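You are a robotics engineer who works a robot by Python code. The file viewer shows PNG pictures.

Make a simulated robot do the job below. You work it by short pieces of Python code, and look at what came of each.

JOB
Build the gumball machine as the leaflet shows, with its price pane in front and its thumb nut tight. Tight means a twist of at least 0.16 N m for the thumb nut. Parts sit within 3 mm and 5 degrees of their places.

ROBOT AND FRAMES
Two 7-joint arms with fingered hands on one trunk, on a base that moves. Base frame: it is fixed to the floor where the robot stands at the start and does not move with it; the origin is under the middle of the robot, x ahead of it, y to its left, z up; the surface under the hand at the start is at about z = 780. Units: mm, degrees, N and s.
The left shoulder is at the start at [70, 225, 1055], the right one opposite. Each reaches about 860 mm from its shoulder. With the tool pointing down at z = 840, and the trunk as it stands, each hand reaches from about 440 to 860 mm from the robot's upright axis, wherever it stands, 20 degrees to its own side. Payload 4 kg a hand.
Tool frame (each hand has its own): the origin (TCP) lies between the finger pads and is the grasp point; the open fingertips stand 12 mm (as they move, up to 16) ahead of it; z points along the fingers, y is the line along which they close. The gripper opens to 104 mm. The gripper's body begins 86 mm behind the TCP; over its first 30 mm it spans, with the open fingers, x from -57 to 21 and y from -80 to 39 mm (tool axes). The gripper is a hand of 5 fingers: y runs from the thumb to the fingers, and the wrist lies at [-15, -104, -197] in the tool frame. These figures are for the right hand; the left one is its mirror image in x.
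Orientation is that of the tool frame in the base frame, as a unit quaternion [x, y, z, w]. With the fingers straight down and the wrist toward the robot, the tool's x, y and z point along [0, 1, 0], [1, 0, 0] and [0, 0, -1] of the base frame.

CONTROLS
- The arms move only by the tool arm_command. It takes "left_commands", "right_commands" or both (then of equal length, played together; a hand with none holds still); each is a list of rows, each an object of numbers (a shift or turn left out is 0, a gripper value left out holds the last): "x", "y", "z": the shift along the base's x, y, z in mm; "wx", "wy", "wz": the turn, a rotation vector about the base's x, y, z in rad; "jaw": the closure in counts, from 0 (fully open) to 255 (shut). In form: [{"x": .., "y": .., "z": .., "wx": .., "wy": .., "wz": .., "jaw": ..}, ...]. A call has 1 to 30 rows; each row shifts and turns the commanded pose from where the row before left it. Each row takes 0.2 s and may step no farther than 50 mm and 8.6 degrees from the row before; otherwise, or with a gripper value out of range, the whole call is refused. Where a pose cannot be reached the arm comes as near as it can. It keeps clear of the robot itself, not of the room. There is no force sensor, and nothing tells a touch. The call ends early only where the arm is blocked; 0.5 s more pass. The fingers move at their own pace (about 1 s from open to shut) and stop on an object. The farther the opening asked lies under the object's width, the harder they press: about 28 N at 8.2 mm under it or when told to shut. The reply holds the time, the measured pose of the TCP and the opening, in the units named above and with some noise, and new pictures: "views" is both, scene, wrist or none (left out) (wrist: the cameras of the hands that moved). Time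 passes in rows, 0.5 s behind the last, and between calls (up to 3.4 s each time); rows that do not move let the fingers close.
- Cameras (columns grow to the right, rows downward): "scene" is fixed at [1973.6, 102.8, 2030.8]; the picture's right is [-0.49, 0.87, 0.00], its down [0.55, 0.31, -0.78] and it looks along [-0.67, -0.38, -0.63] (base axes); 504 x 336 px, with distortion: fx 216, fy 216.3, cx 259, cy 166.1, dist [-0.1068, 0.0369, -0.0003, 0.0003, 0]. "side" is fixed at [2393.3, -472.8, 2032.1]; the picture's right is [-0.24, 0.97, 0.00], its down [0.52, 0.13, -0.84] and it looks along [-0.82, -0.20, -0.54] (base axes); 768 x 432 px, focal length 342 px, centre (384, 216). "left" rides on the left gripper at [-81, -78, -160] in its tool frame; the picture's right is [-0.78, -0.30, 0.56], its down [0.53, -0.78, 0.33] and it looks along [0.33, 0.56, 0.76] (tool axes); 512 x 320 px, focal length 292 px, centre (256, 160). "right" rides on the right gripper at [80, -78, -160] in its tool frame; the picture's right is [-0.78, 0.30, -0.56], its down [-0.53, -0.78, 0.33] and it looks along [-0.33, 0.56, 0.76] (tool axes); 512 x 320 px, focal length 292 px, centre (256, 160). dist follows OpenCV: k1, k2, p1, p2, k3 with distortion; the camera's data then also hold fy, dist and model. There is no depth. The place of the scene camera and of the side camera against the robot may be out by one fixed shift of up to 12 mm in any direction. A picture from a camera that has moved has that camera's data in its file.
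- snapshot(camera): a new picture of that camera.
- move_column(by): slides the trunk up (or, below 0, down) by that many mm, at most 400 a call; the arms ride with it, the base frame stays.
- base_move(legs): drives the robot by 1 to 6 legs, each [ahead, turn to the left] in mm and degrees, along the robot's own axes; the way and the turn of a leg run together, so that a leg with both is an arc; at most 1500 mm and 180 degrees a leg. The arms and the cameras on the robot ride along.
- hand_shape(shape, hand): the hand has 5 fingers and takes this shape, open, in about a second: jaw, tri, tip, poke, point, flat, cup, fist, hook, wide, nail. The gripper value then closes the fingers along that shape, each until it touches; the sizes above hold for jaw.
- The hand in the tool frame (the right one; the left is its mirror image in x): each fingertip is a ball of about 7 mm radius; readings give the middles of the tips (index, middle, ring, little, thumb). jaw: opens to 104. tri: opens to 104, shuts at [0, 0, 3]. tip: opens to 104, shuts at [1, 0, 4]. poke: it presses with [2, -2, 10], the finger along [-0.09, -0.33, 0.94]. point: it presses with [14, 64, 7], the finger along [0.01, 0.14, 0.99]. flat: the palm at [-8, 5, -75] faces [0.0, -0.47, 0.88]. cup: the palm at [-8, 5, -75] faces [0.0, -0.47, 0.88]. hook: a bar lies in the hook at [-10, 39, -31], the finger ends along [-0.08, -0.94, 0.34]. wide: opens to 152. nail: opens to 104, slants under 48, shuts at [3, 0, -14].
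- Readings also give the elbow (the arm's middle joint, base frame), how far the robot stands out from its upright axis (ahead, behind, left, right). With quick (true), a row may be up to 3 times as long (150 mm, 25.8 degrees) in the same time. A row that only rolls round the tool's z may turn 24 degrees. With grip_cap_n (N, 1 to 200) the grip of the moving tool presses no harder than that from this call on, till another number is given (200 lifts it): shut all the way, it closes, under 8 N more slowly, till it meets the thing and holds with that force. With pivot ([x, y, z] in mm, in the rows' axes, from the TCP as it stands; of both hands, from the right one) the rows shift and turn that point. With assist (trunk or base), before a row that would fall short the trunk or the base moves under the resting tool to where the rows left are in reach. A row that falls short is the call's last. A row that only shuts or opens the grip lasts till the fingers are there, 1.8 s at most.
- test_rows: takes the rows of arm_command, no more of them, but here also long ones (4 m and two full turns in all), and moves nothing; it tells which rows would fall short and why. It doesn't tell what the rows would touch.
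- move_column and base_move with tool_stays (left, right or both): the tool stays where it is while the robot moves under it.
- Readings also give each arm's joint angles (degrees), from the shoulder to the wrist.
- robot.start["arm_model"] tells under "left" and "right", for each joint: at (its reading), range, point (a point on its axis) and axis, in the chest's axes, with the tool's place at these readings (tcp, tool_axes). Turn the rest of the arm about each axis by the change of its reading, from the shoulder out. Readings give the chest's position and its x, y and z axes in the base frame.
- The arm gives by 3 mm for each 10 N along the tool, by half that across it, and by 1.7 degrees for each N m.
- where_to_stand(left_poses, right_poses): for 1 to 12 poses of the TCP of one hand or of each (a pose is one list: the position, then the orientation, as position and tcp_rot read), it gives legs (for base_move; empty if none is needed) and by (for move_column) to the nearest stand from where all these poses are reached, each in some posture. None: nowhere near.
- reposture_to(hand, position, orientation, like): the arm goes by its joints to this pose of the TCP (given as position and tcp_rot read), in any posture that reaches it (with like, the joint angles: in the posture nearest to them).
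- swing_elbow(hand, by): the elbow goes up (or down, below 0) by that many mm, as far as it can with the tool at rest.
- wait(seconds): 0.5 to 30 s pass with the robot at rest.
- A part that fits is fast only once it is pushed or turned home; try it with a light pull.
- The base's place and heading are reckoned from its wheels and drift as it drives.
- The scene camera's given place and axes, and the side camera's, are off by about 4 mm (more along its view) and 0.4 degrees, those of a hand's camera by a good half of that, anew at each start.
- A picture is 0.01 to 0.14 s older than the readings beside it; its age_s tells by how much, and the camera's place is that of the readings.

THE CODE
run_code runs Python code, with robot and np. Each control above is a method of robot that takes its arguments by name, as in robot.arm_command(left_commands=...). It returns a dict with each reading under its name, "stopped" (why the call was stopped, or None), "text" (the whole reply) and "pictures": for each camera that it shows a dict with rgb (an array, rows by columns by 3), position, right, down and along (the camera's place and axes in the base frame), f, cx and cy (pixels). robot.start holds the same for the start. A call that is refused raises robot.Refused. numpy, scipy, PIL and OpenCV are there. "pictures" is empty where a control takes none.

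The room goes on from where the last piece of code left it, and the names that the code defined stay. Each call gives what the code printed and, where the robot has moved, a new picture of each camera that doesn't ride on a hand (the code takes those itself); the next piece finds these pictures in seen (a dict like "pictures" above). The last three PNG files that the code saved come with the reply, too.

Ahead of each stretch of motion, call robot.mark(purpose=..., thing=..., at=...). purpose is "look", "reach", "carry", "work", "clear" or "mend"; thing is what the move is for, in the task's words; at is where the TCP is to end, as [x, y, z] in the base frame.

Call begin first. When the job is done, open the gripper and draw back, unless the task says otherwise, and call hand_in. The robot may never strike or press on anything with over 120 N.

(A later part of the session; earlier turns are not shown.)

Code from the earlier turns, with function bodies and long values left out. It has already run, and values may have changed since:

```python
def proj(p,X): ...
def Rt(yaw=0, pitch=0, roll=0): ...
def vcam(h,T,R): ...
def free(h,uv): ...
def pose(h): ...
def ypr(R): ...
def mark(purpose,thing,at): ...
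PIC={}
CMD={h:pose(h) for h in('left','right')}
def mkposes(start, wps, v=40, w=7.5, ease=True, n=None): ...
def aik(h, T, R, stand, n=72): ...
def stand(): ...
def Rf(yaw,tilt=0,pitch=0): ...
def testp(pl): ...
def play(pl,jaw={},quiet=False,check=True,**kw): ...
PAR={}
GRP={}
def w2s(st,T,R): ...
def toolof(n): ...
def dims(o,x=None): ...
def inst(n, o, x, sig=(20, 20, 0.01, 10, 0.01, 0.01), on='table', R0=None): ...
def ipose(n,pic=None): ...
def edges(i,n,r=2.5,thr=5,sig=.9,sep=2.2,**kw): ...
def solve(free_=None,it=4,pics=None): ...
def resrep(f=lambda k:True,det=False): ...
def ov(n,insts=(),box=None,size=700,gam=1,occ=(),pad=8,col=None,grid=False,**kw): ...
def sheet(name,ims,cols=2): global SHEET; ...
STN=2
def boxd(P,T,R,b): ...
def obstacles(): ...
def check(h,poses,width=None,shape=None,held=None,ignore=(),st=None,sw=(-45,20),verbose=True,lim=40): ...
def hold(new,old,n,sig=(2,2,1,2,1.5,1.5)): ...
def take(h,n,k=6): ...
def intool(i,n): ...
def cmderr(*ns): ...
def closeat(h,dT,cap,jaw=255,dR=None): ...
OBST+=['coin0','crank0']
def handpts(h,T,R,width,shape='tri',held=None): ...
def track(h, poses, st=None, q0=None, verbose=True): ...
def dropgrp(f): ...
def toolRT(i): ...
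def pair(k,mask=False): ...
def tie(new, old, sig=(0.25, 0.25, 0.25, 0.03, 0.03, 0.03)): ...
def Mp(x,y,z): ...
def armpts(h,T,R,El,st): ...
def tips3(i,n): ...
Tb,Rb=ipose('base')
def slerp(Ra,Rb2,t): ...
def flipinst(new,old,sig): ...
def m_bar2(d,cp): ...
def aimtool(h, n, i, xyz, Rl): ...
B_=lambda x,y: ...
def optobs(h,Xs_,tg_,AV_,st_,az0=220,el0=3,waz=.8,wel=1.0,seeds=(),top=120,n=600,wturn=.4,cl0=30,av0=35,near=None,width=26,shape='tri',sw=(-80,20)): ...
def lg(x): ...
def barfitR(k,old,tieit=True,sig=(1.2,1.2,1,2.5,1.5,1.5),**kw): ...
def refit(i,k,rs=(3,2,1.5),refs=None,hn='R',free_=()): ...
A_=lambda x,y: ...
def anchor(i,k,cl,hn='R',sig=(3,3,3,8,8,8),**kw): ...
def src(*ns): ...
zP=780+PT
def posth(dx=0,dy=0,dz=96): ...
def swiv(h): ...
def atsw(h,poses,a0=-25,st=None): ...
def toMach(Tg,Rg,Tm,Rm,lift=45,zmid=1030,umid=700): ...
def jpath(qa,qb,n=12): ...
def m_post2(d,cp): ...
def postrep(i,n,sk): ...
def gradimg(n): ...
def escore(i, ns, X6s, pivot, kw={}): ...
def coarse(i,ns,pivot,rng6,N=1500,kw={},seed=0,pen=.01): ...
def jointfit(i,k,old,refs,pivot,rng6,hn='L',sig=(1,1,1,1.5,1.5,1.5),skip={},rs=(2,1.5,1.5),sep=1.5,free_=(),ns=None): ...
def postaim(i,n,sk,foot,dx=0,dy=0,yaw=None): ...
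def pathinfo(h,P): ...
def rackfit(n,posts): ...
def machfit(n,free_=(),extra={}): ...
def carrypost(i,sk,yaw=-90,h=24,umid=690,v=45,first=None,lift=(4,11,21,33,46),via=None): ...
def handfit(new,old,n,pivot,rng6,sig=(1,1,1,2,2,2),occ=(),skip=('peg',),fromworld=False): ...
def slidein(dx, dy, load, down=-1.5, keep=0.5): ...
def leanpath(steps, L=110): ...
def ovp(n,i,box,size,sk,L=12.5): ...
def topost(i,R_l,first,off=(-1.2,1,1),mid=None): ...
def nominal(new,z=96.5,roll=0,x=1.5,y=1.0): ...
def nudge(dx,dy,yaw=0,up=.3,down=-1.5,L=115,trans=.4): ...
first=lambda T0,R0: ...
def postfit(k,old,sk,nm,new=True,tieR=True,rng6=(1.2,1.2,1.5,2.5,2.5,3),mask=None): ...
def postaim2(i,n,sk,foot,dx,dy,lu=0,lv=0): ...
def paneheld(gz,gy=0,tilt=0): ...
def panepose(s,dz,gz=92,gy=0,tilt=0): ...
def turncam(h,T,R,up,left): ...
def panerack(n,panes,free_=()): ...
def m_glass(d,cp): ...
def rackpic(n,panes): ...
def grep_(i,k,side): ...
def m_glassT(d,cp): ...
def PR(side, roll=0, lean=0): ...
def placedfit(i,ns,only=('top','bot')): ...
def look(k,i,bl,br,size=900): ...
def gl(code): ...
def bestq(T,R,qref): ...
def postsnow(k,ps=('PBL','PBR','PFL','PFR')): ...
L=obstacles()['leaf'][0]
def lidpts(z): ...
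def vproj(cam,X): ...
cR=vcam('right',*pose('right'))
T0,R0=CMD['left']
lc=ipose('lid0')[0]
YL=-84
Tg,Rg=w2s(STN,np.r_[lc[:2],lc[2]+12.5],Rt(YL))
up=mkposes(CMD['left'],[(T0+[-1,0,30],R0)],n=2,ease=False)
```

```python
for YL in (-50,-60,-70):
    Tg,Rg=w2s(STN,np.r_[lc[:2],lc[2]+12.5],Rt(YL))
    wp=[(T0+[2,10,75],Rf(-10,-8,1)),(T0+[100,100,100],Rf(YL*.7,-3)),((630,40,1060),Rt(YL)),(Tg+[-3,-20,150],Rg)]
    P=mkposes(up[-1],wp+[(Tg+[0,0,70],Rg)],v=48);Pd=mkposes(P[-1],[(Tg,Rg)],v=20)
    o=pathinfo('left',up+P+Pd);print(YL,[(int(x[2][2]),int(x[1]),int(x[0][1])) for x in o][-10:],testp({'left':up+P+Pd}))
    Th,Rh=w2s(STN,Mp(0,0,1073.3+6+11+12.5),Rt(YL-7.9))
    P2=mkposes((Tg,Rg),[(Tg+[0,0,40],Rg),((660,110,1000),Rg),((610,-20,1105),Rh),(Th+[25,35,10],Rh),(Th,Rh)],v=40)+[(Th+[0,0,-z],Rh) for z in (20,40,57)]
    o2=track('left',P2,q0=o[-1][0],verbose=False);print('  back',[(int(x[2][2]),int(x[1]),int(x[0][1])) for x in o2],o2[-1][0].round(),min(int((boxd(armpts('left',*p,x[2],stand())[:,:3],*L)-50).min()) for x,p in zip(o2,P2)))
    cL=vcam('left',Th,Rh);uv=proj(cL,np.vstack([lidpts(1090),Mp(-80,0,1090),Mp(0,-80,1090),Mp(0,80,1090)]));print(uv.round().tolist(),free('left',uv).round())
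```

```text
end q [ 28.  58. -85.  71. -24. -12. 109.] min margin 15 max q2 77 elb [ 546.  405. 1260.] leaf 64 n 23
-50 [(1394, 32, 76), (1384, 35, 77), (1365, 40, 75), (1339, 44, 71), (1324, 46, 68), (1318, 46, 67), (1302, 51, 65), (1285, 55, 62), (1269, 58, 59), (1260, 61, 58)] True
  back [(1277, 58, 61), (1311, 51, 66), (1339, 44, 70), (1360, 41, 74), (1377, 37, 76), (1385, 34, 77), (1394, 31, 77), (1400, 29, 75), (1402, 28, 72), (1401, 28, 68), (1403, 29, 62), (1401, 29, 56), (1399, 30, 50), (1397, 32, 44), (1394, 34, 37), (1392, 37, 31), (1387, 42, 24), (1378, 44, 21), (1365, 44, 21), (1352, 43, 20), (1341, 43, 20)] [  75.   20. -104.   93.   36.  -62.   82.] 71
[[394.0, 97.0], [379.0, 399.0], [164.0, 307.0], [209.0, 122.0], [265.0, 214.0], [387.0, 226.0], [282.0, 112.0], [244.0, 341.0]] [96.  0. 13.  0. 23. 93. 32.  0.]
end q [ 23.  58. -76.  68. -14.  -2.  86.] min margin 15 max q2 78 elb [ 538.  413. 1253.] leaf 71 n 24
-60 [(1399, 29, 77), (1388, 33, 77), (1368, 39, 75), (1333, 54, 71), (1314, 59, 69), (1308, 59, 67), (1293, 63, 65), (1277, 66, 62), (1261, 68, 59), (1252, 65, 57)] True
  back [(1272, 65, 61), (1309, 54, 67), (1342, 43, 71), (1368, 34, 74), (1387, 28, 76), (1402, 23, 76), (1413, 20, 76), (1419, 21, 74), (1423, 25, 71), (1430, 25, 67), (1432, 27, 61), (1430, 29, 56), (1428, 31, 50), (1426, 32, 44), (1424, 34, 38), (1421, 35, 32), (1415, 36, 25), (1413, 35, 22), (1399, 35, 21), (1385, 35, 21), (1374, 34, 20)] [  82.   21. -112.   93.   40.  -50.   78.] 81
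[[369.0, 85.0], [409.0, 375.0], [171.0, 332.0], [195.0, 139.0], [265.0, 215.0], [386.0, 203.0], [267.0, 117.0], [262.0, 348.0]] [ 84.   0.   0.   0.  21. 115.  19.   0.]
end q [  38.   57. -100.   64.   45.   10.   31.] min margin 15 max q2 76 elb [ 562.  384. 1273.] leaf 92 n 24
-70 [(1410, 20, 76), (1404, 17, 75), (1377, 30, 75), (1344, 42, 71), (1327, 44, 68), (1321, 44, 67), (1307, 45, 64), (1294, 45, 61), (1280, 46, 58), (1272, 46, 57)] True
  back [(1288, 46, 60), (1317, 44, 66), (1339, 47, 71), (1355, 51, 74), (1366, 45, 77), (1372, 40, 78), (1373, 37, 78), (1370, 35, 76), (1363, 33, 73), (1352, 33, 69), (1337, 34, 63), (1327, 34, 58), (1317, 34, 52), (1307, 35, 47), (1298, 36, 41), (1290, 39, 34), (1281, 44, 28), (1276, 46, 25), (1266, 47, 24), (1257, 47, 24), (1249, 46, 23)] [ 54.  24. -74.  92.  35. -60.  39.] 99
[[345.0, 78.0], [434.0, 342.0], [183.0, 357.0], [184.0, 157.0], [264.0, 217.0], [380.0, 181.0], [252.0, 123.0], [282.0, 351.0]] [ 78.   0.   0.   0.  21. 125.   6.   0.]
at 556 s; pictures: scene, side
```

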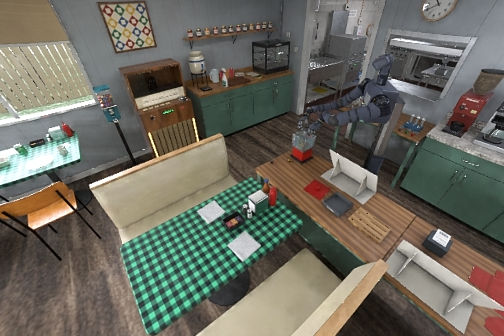

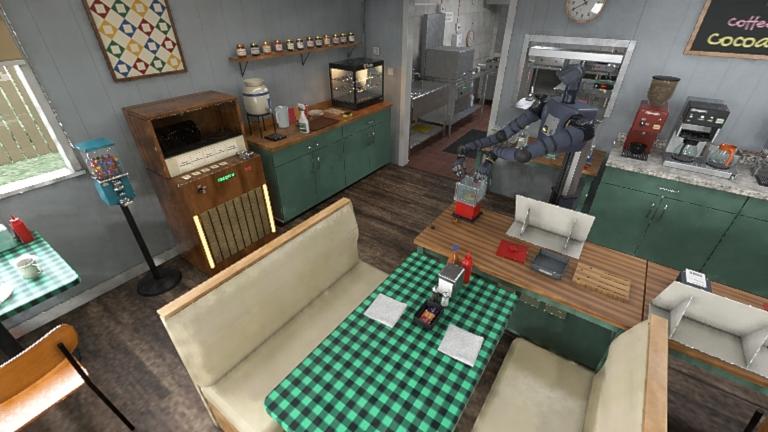

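```python
YL=-48
Th,Rh=w2s(STN,Mp(0,0,1073.3+6+11+12.5),Rt(YL-7.9))
def lidheld(T,R,Rl_):
    g=np.linspace(-80,80,9);return np.array([(*(T+Rl_@[x,y,-12.5-5]),7) for x in g for y in g])
AVl=np.vstack([np.vstack([handpts('left',Th+[0,0,-z],Rh,60),lidheld(Th+[0,0,-z],Rh,Rb)]) for z in (-15,20,60)])
Xl=np.vstack([lidpts(1090),lidpts(1022),Mp(0,0,1108),Mp(-75,-75,918),Mp(-75,75,918)])
TR_,RR_=CMD['right']
seeds=[(TR_,RR_)]+[(lambda t:(t[0]+d_,t[1]))(turncam('right',TR_,RR_,u_,l_)) for u_,l_,d_ in ((10,8,np.array([-25,-10,0])),(25,8,np.array([-40,-20,-70])),(32,8,np.array([-50,-30,-100])))]
for el0,wel,wt in ((15,0.2,1.0),(-3,2.0,.4)):
    out=optobs('right',Xl,Mp(0,0,1073),AVl,stand(),az0=205,el0=el0,waz=.3,wel=wel,seeds=seeds,top=112,n=500,wturn=wt,width=40);print()
    globals()['outobs%d'%(el0>0)]=out
```

```text
[ 317. -345. 1027.] [-6. 18. 36.] cam [ 187. -361. 1170.] D,el,az 317 18 -153 free [68.  8. 11. 30. 36. 44. 40. 67. 39. 94. 16. 35. 81.] av 35 cl 44 arm 485 mg 40 turn 8 326
[ 315. -341. 1031.] [-9. 19. 38.] cam [ 180. -354. 1171.] D,el,az 320 18 -154 free [62.  6. 24. 37. 48. 44. 39. 79. 37. 95. 27. 28. 81.] av 36 cl 45 arm 485 mg 44 turn 5 326
[ 304. -331. 1038.] [-9. 18. 32.] cam [ 174. -326. 1183.] D,el,az 319 20 -160 free [50. 18.  7. 34. 38. 34. 44. 64. 40. 92. 18. 36. 79.] av 35 cl 48 arm 480 mg 56 turn 8 329
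[ 317. -340.  994.] [-9. 23. 43.] cam [ 173. -370. 1121.] D,el,az 322 9 -152 free [44.  9. 20. 22. 28. 39. 42. 75. 43. 93.  7. 33. 85.] av 35 cl 42 arm 489 mg 25 turn 10 335

[ 304. -320.  989.] [-14.  28.  42.] cam [ 148. -328. 1106.] D,el,az 326 6 -161 free [39. 24. 23. 31. 29. 20. 48. 79. 39. 88.  8. 30. 83.] av 35 cl 43 arm 479 mg 40 turn 12 351
[ 312. -294.  960.] [-24.  32.  51.] cam [ 143. -299. 1056.] D,el,az 322 -3 -166 free [ 8. 23. 38. 30. 27. 25. 51. 94. 39. 83.  7. 13. 92.] av 35 cl 32 arm 456 mg 33 turn 20 333
[ 331. -347. 1014.] [-13.  36.  47.] cam [ 160. -369. 1105.] D,el,az 331 6 -153 free [ 72.   6.  77.  51.  81.  59.  24. 127.  13.  99.  63.   9.  55.] av 35 cl 43 arm 489 mg 19 turn 21 357
[ 315. -306.  962.] [-22.  30.  53.] cam [ 150. -323. 1063.] D,el,az 322 -2 -162 free [ 9.  9. 40. 25. 29. 31. 42. 95. 44. 90.  8. 19. 89.] av 35 cl 30 arm 465 mg 26 turn 18 333
at 556 s; pictures: none, as the robot has not moved
```

```python
OBS_L=(outobs0[1][1],outobs0[1][2])
Tg,Rg=w2s(STN,np.r_[lc[:2],lc[2]+12.5],Rt(YL))
wp=[(T0+[2,10,75],Rf(-10,-8,1)),(T0+[100,100,100],Rf(YL*.7,-3)),((630,40,1060),Rt(YL)),(Tg+[-3,-20,150],Rg)]
P=mkposes(up[-1],wp+[(Tg+[0,0,60],Rg)],v=48)
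PRr=mkposes(CMD['right'],[((TR_+OBS_L[0])/2+[-8,0,0],slerp(RR_,OBS_L[1],.5)),OBS_L],n=10)
check('right',PRr,width=40,shape='tri',sw=(-80,20));pathinfo('right',PRr);pathinfo('left',up+P);check('left',up+P[:3],width=24,shape='tri');check('left',P[3:],width=62,shape='tri')
print(testp({'left':up+P,'right':[CMD['right']]*4+PRr}))
```

```text
check 10 {'hand-PFR': (29, 9, 16)}
end q [ 17.  23. -18.  53. 125. -63. -72.] min margin 39 max q2 31 elb [ -67. -170. 1139.] leaf 477 n 10
end q [  42.   67. -100.   86.  -13.  -19.  106.] min margin 15 max q2 77 elb [ 569.  418. 1317.] leaf 79 n 18
check 5 {'hand-base': (19, 0, 18), 'hand-PFL': (22, 0, 23)}
check 13 {'arm-leaf': (3, 12, '')}
True
at 556 s; pictures: scene, side
```

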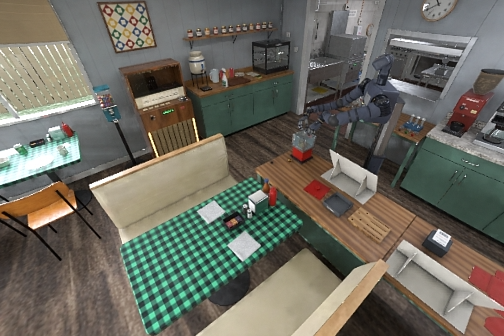

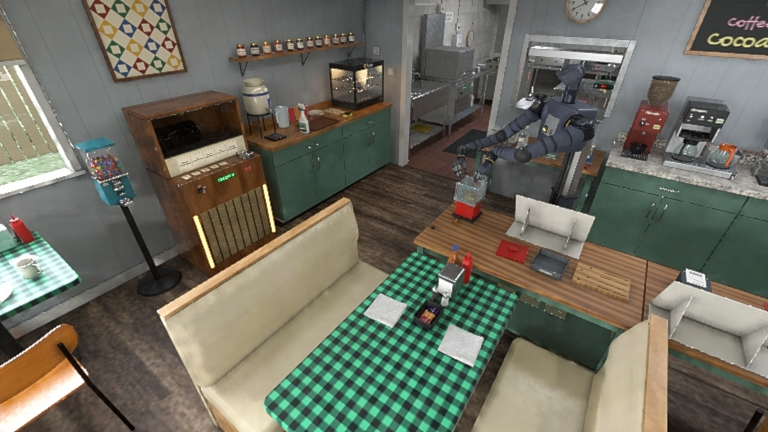

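```python
closeat('left',np.array([0,0,-0.6]),16,jaw=200)
mark('clear','price pane',T0+[2,10,75])
play({'left':up+P[:2]},quiet=True)
take('right','R214');tie('R214','R213');machfit('R214')
mark('reach','lid',Tg)
n_=len(P)-2
play({'left':P[2:],'right':[CMD['right']]*2+PRr},{'left':[200]*4+[100]*(n_-4)})
pair(215)
sheet('a.png',[ov('L215',['lid0'],box=(0,0,512,320),size=900),ov('R214',['GF'],box=(0,20,320,260),size=900),ov('R215',['PFL','PFR','PBL','PBR'],box=(0,0,512,320),size=900)],cols=2)
```

```text
left w 22.4 [[-8.2, 18.2, 4.4], [7.8, 18.1, 4.2], [24.9, -7.0, -56.5], [35.8, -7.5, -63.0], [-0.6, -19.6, 3.2]] t 557.2 None
EXTRA {"left joints allow a turn about the tool's z of": [120.0, -60.0]}
EXTRA {"left joints allow a turn about the tool's z of": [310.0, -160.0], "right joints allow a turn about the tool's z of": [40.0, -30.0]}
left at [674.7 165.7 865. ] ypr [-48.9   0.    0.1] err [1.3 5.9 0.9] [ 0.1 -0.1 -0.3] w 63.0 q [46, 68, -106, 86, -18, -19, 113] elb [ 571  417 1323] {'cam': 375, 'wrist': 424, 'fore': 444, 'leaf': 88} n 14 t 561.8
right at [ 311.8 -295.5  959.8] ypr [-24.2  32.2  51. ] err [-0.5 -1.1 -0.2] [-0.2  0.3 -0. ] w 40.5 q [17, 23, -19, 54, 126, -62, -72] elb [ -70 -174 1140] {'cam': 303, 'wrist': 233, 'fore': 325, 'leaf': 479} n 14 t 561.8
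at 562 s; pictures: scene, side, a.png
```

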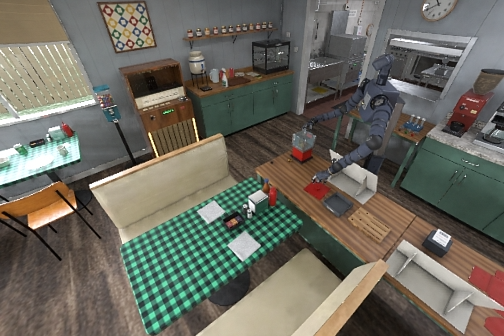

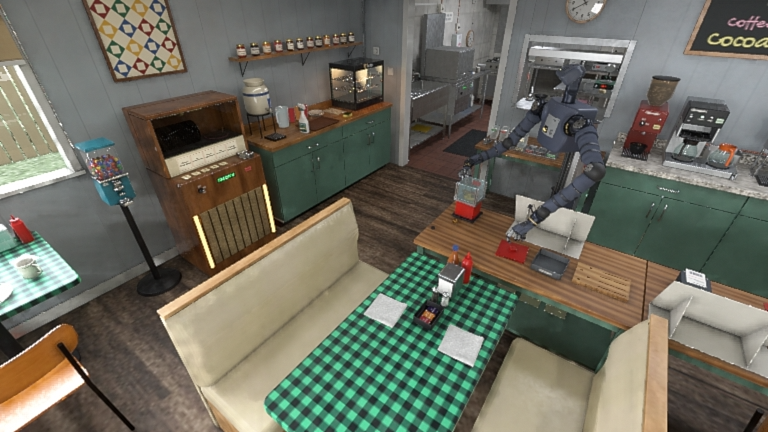

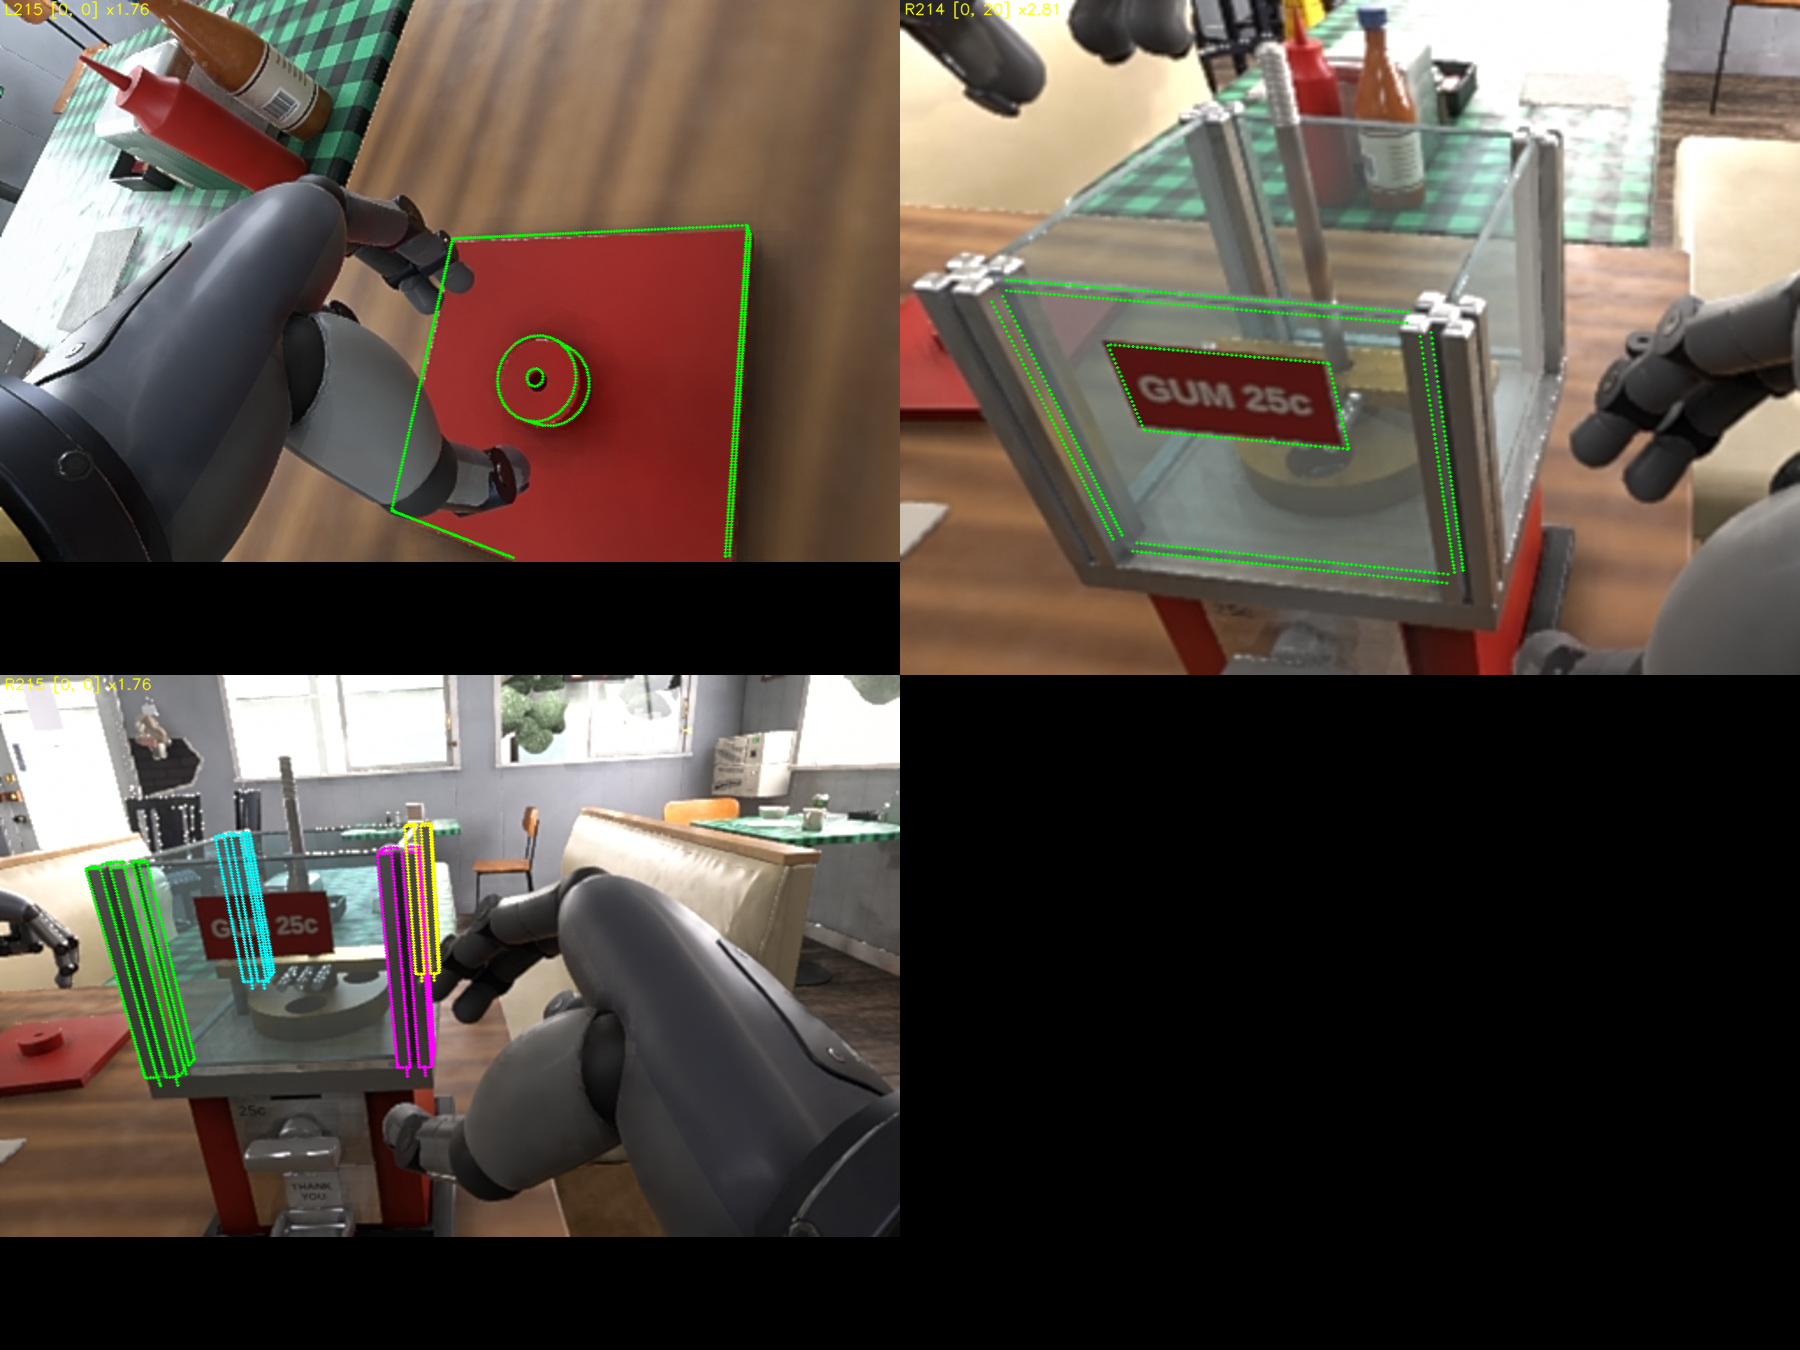

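```python
machfit('R215');resrep(lambda k:k[1]=='R215');cmderr('R215')
for r_ in (4,2.5,1.5,1.5):
    edges('lid0','L215',r=r_,sep=1.5);edges('lid0','R215',r=min(r_,2.5),sep=1.5,occ=list(OBST));solve(['pic_L215'] if r_>2 else ['pic_L215','p_lid0','d_lid'],it=2,pics=None if r_<2 else ['L215'])
resrep(lambda k:k[0]=='lid0' and k[1] in('L215','R215'),det=True);cmderr('L215');print(dims('lid'),PAR['p_lid0']['x'],PAR['d_lid']['s']);print(intool('lid0','L215'))
sheet('a.png',[ov('L215',['lid0'],box=(230,110,450,320),size=900),ov('L215',[],box=(260,170,360,265),size=900),ov('R215',['lid0'],box=(0,170,100,250),size=900),ov('R215',['base'],box=(130,35,200,91),size=900)],cols=2)
```

```text
('base', 'R215', 'e') 88 med|r| 0.67 ; ('deckM', 'R215', 'e') 107 med|r| 0.25 ; ('barM', 'R215', 'e') 141 med|r| 0.25 ; ('wheelM', 'R215', 'e') 66 med|r| 0.47 ; ('PBL', 'R215', 'e') 125 med|r| 0.31 ; ('PBR', 'R215', 'e') 15 med|r| 1.00 ; ('PFR', 'R215', 'e') 254 med|r| 0.44 ; ('PFL', 'R215', 'e') 536 med|r| 0.17 ; 
R215 seen-cmd [-0.51 -1.25 -1.29] [0.03 0.41 0.11] reads [-0.5 -1.1 -0.2] [-1.2 -1.  -1.4]
('lid0', 'L215', 'e') {'otF': (1.34, 53), 'otB': (0.54, 28), 'otR': (0.0, 109), 'otL': (0.7, 22), 'obF': (-0.3, 124), 'boss': (-0.28, 86), 'foot': (-0.55, 26), 'hole': (-0.07, 22)}
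('lid0', 'R215', 'e') {'otF': (0.84, 29), 'otB': (0.35, 39), 'otR': (-0.0, 22), 'otL': (-0.01, 6), 'obF': (1.24, 21), 'obR': (-0.46, 21), 'ovFR': (1.08, 1), 'boss': (0.0, 15), 'foot': (-0.22, 15), 'hole': (-0.02, 8), 'bsa': (1.33, 2), 'bsb': (0.7, 2)}

L215 seen-cmd [1.94 4.85 3.1 ] [ 0.04 -0.12 -0.38] reads [1.3 5.9 0.9] [1.6 6.8 0.9]
{'a': np.float64(79.88273887835919), 't': np.float64(9.962459183888841), 'br': np.float64(20.125143580447507), 'bh': np.float64(15.985643113393), 'r': np.float64(4.632619350813667)} [674.5  159.35  11.39   6.42   0.     0.  ] [3.  2.  3.  4.  0.5]
(array([ 2.48,  4.57, 75.68]), array([-54.8 ,   0.04,   0.11]))
at 562 s; pictures: a.png
```

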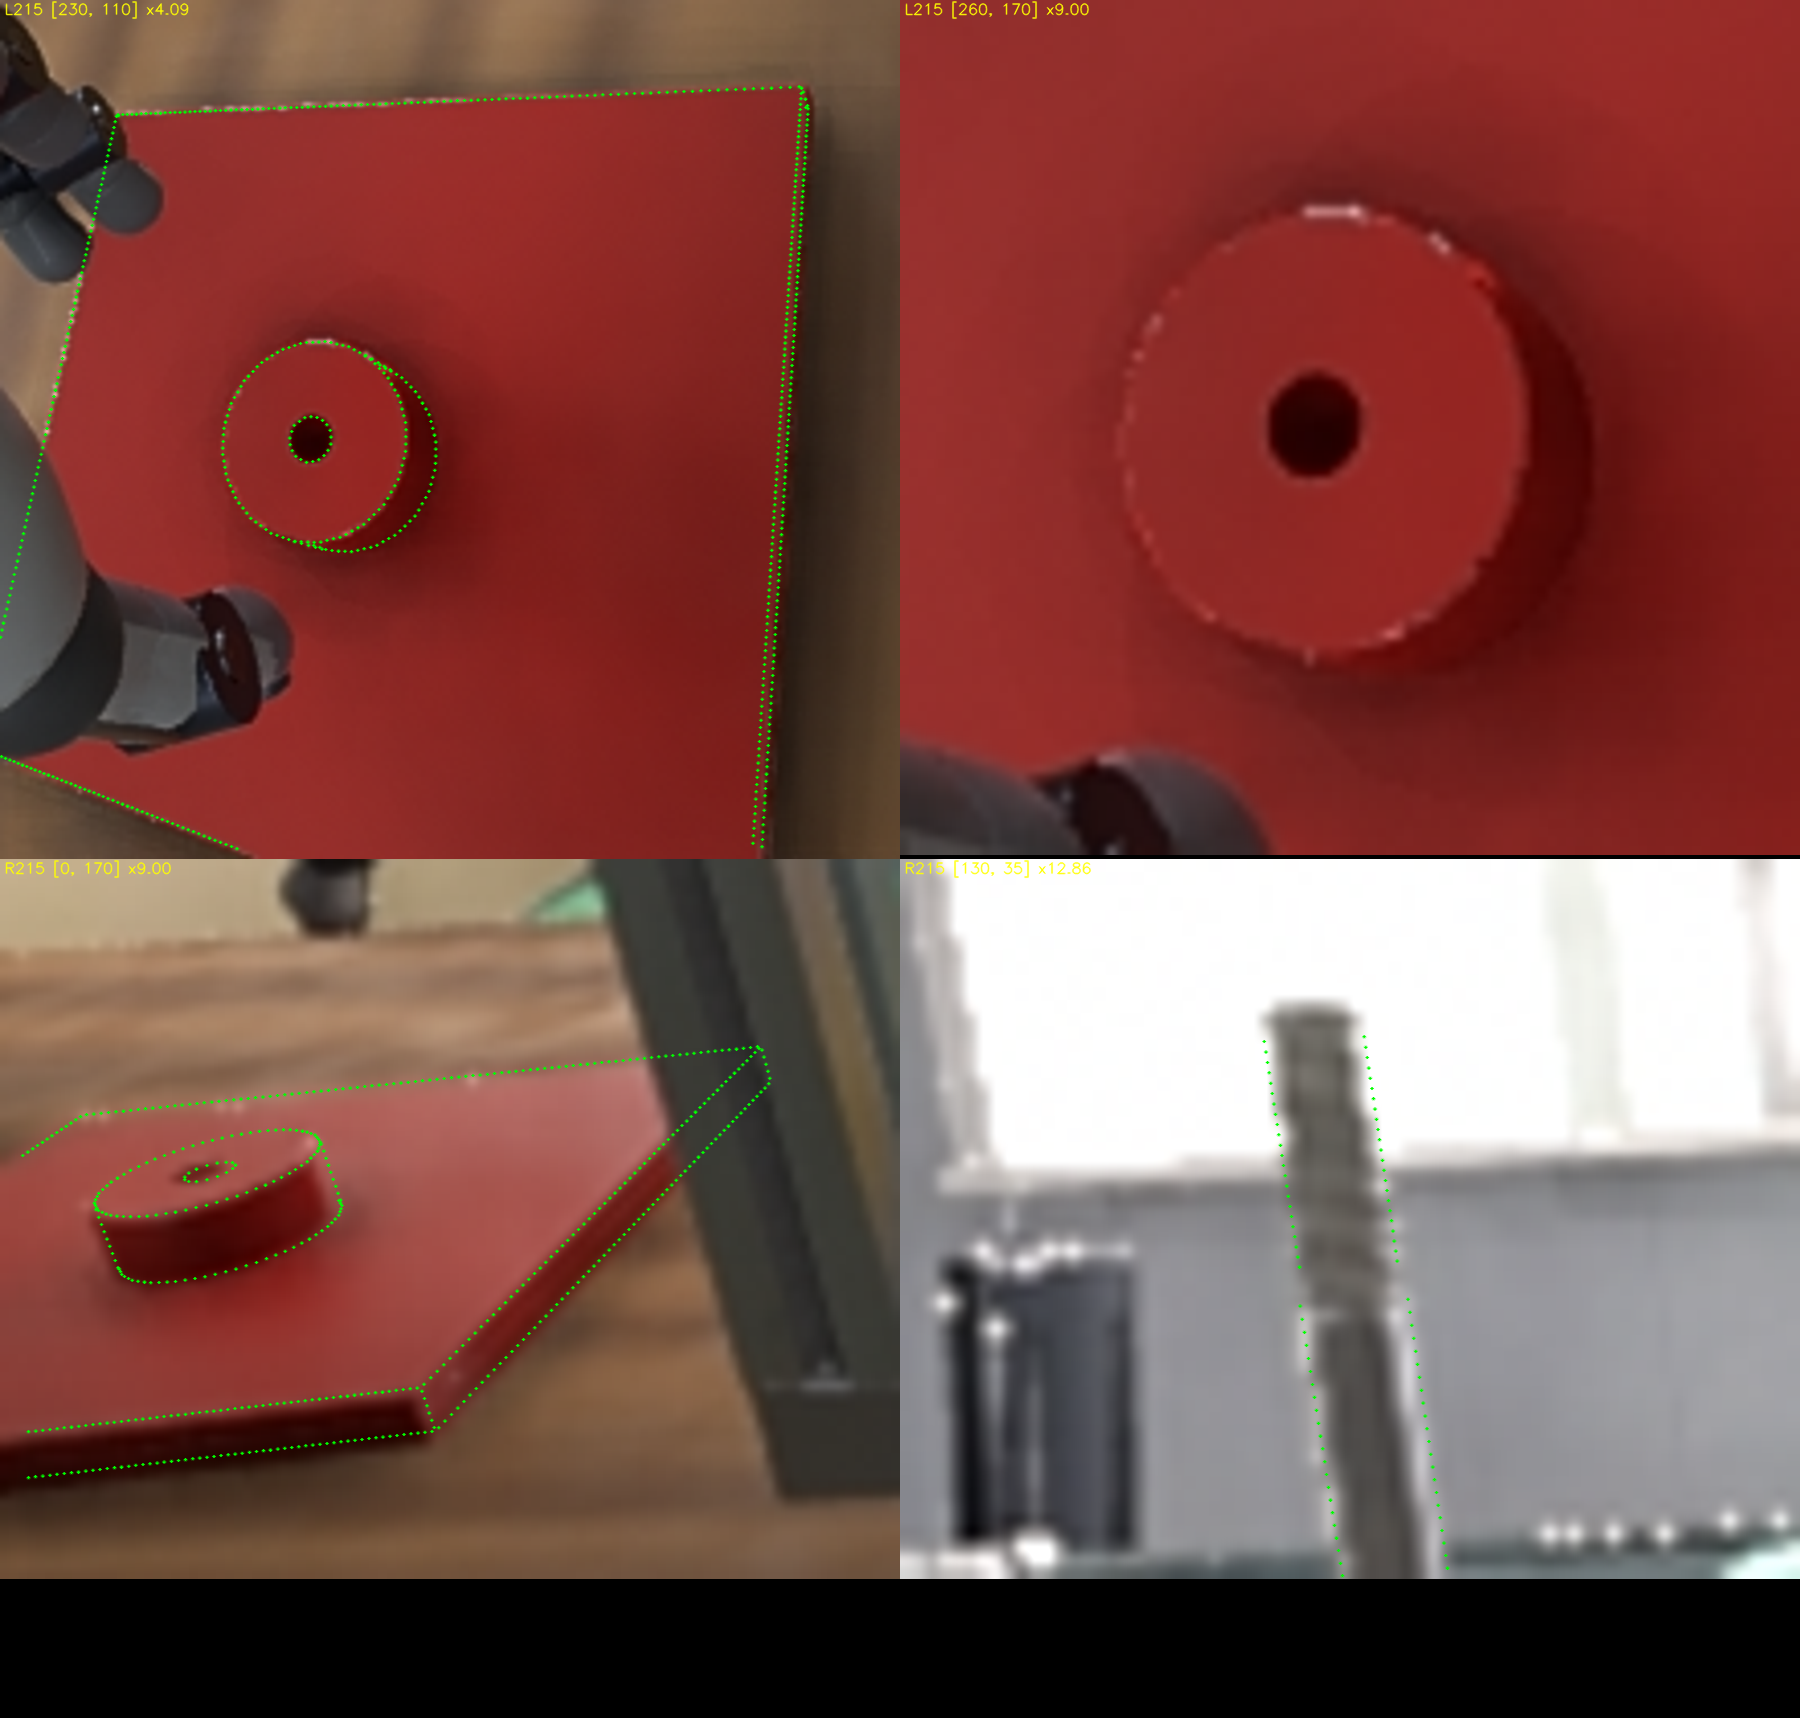

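```python
Tg2=np.r_[Tg[:2]+[-1.2,-3.0],802.5]
P=mkposes(CMD['left'],[(Tg2+[0,0,20],Rg),(Tg2,Rg)],v=16);o=pathinfo('left',P)
play({'left':P})
take('left','L216')
for r_ in (5,2.5,1.5,1.5):
    edges('lid0','L216',r=r_,sep=1.5);solve(['pic_L216'],it=2,pics=['L216'])
resrep(lambda k:k[1]=='L216',det=True);cmderr('L216');print(intool('lid0','L216'));tips3('lid0','L216')
Tl,Rl_=ipose('lid0','L216');Tt,Rt_=toolof('L216');print('lid in tool',Rt_.T@(Tl-Tt))
sheet('a.png',[ov('L216',['lid0'],box=(130,50,470,320),size=1000)],cols=1)
```

```text
end q [ 36.  58. -99.  72. -31. -16. 124.] min margin 43 max q2 66 elb [ 559.  388. 1270.] leaf 65 n 5
EXTRA {"left joints allow a turn about the tool's z of": [10.0, -160.0]}
left at [672.  159.2 803.9] ypr [-48.7   0.1  -0. ] err [-0.3  2.4  1.4] [-0.1 -0.1 -0.1] w 63.0 q [33, 58, -95, 72, -30, -16, 121] elb [ 558  396 1267] {'cam': 368, 'wrist': 417, 'fore': 438, 'leaf': 72} n 5 t 563.2
('lid0', 'L216', 'e') {'otB': (0.36, 23), 'otR': (-0.05, 109), 'otL': (0.95, 37), 'obF': (-0.14, 148), 'ovFR': (-0.82, 2), 'boss': (-0.59, 71), 'foot': (-1.08, 27), 'hole': (-0.22, 26), 'bsa': (-0.55, 1), 'bsb': (-1.26, 1)}

L216 seen-cmd [1.13 1.31 3.58] [-0.02 -0.07 -0.34] reads [-0.3  2.4  1.4] [2.2 2.8 1.2]
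(array([-0.19, -1.74, 14.56]), array([-54.76,   0.06,   0.04]))
tips in part [[15.6, -38.2, 10.7], [29.8, -29.4, 9.8], [-23.2, 31.4, 11.4]]
lid in tool [ 1.15 -1.33 14.56]
at 563 s; pictures: scene, side, a.png
```

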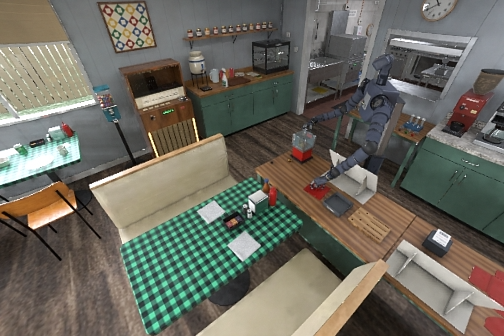

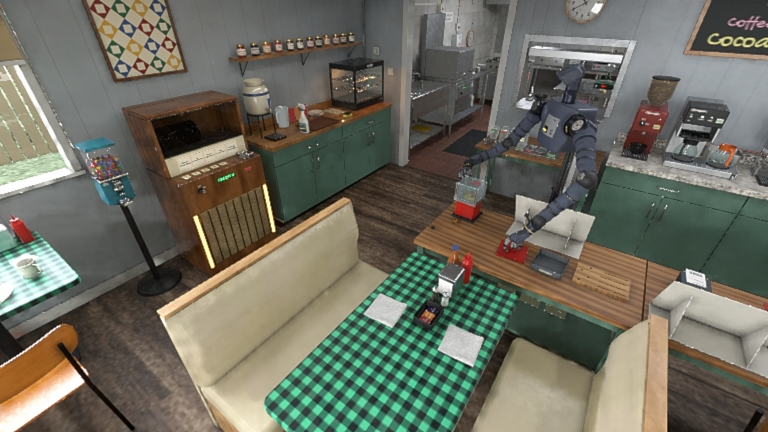

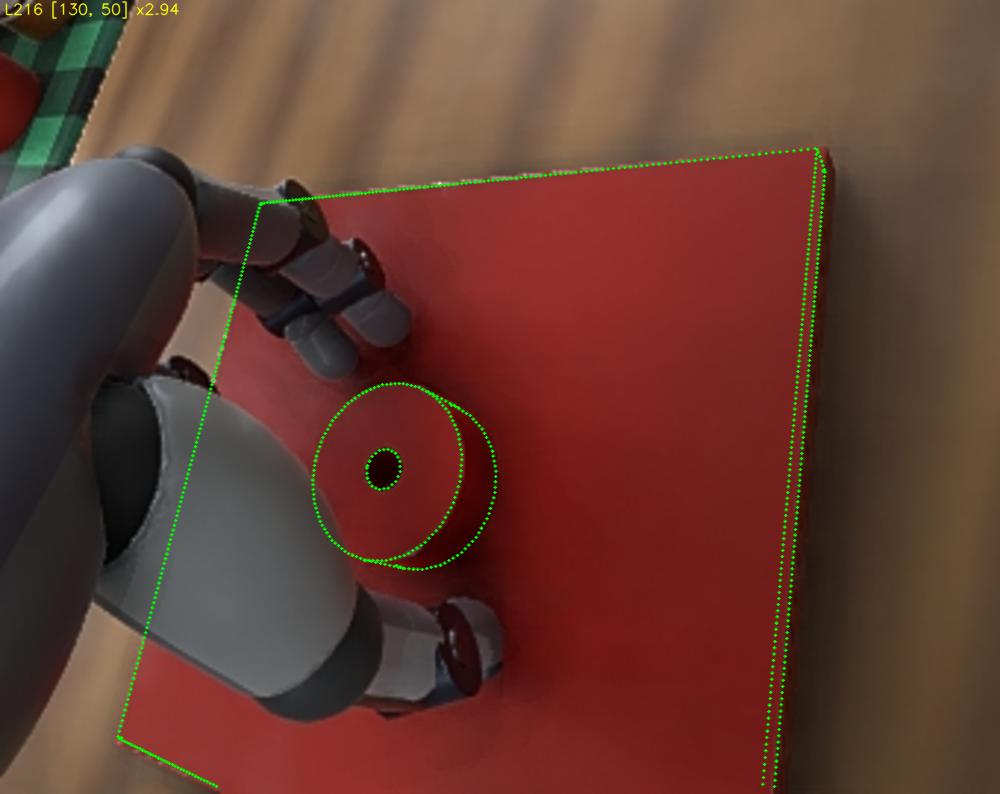

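```python
dropgrp(lambda k:k[0]=='lid0' and k[1] in('L215','L216'))
for n in('L215','L216'):
    for r_ in (3,2,1.5,1.5):
        edges('lid0',n,r=r_,sep=1.5,skip=('otF','obF','ov','foot','bs'));solve(['pic_'+n],it=2,pics=[n])
    resrep(lambda k:k[1]==n,det=True);cmderr(n);print(intool('lid0',n))
Tl,Rl_=ipose('lid0','L216');Tt,Rt_=toolof('L216');print('lid in tool',Rt_.T@(Tl-Tt));tips3('lid0','L216')
sheet('a.png',[ov('L216',['lid0'],box=(360,80,440,160),size=600),ov('L216',[],box=(360,80,440,160),size=600,gam=.7),ov('L216',['lid0'],box=(220,165,310,255),size=600),ov('L216',['lid0'],box=(190,90,270,170),size=600),ov('L216',['lid0'],box=(150,240,230,320),size=600),ov('L216',[],box=(220,165,310,255),size=600,gam=.7)],cols=3)
```

```text
('lid0', 'L215', 'e') {'otB': (0.44, 28), 'otR': (0.1, 110), 'otL': (0.19, 21), 'boss': (-0.16, 88), 'hole': (-0.06, 22)}

L215 seen-cmd [2.53 4.78 2.23] [-0.   -0.2  -0.31] reads [1.3 5.9 0.9] [1.6 6.8 0.9]
(array([ 3.06,  4.43, 74.82]), array([-54.73,   0.13,   0.15]))
('lid0', 'L216', 'e') {'otB': (0.42, 23), 'otR': (0.06, 113), 'otL': (0.23, 34), 'boss': (-0.14, 70), 'hole': (-0.22, 26)}

L216 seen-cmd [2.55 1.   2.34] [-0.13 -0.16 -0.23] reads [-0.3  2.4  1.4] [2.2 2.8 1.2]
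(array([ 1.2 , -2.19, 13.32]), array([-54.65,   0.2 ,   0.04]))
lid in tool [ 0.29 -2.53 13.31]
tips in part [[17.1, -38.6, 9.5], [31.2, -29.8, 8.7], [-21.9, 30.9, 10.1]]
at 563 s; pictures: a.png
```

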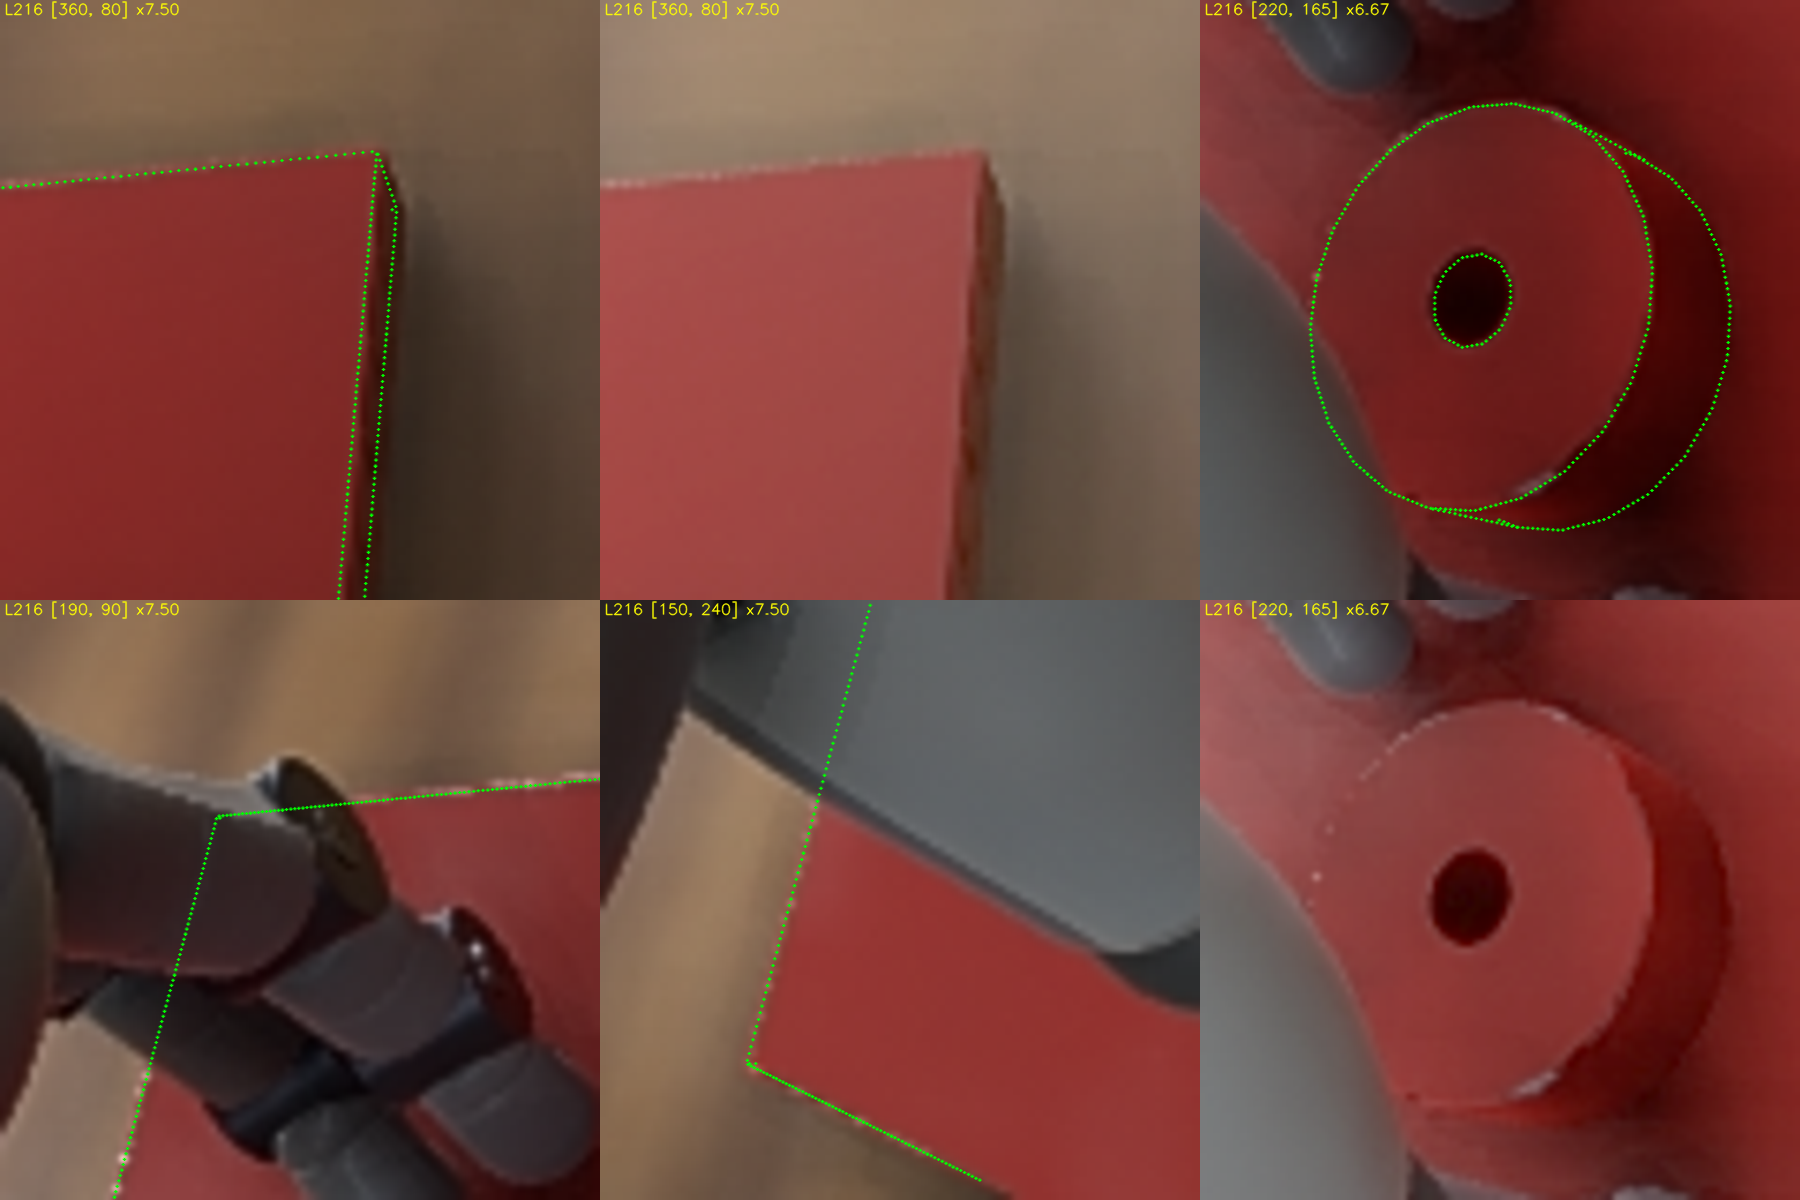

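```python
R0=CMD['left'][1]
closeat('left',R0@np.array([0.3,-2.0,0.8]),22)
T0,R0=CMD['left']
OBST.remove('lid0')
mark('carry','lid',w2s(STN,Mp(0,0,zP+5+12),Rh)[0])
play({'left':mkposes(CMD['left'],[(T0+[0,0,30],R0)],n=3,ease=False)})
take('left','L217')
hold('l0','lid0','L216',(2,2,2,2,2,2))
T,R=toolRT('l0');inst('l0','lid',[0,0,12.5,0,0,0],(2,2,2,2,2,2),on='tool',R0=R)
LSK=('obF','ov','foot','bs')
handfit('l217','l0','L217',(0,0,9),(2,2,3,4,4,4),sig=(1.5,1.5,1.5,2,2,2),skip=LSK)
print(toolRT('l217')[0],PIC['L217']['tips'])
sheet('a.png',[ov('L217',['l217'],box=(130,50,470,320),size=900),ov('L217',[],box=(130,50,470,320),size=900)],cols=2)
```

```text
left w 51.5 [[-7.4, 31.6, 3.4], [8.8, 32.2, 4.4], [24.8, -7.3, -55.0], [35.7, -8.8, -61.7], [-0.3, -33.6, 2.8]] t 564.1 None
EXTRA {"left joints allow a turn about the tool's z of": [110.0, -190.0]}
left at [671.5 158.5 833.5] ypr [-48.7  -0.   -0.1] err [ 0.4 -0.   1.8] [-0.1  0.1 -0.1] w 20.4 q [41, 63, -103, 80, -23, -18, 117] elb [ 568  401 1296] {'cam': 367, 'wrist': 417, 'fore': 437, 'leaf': 79} n 3 t 565.2
coarse [-1.57 -1.17  1.19  6.43 -6.24 -4.21] gain 1.48
('l217', 'L217', 'e') 62 med|r| 0.65 ; 
TCP in part [2.14 0.83 9.82] [-50.44   1.38  -8.79]
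tips in part [[4.4, -16.7, 7.8], [17.4, -5.1, 5.0], [-12.0, 15.5, 6.4]]
[-0.66 -0.97 10.02] [[-9.0, 14.9, 3.8], [8.7, 14.2, 3.9], [24.8, -7.3, -55.0], [35.7, -8.8, -61.7], [-1.1, -20.4, 3.1]]
at 566 s; pictures: scene, side, a.png
```

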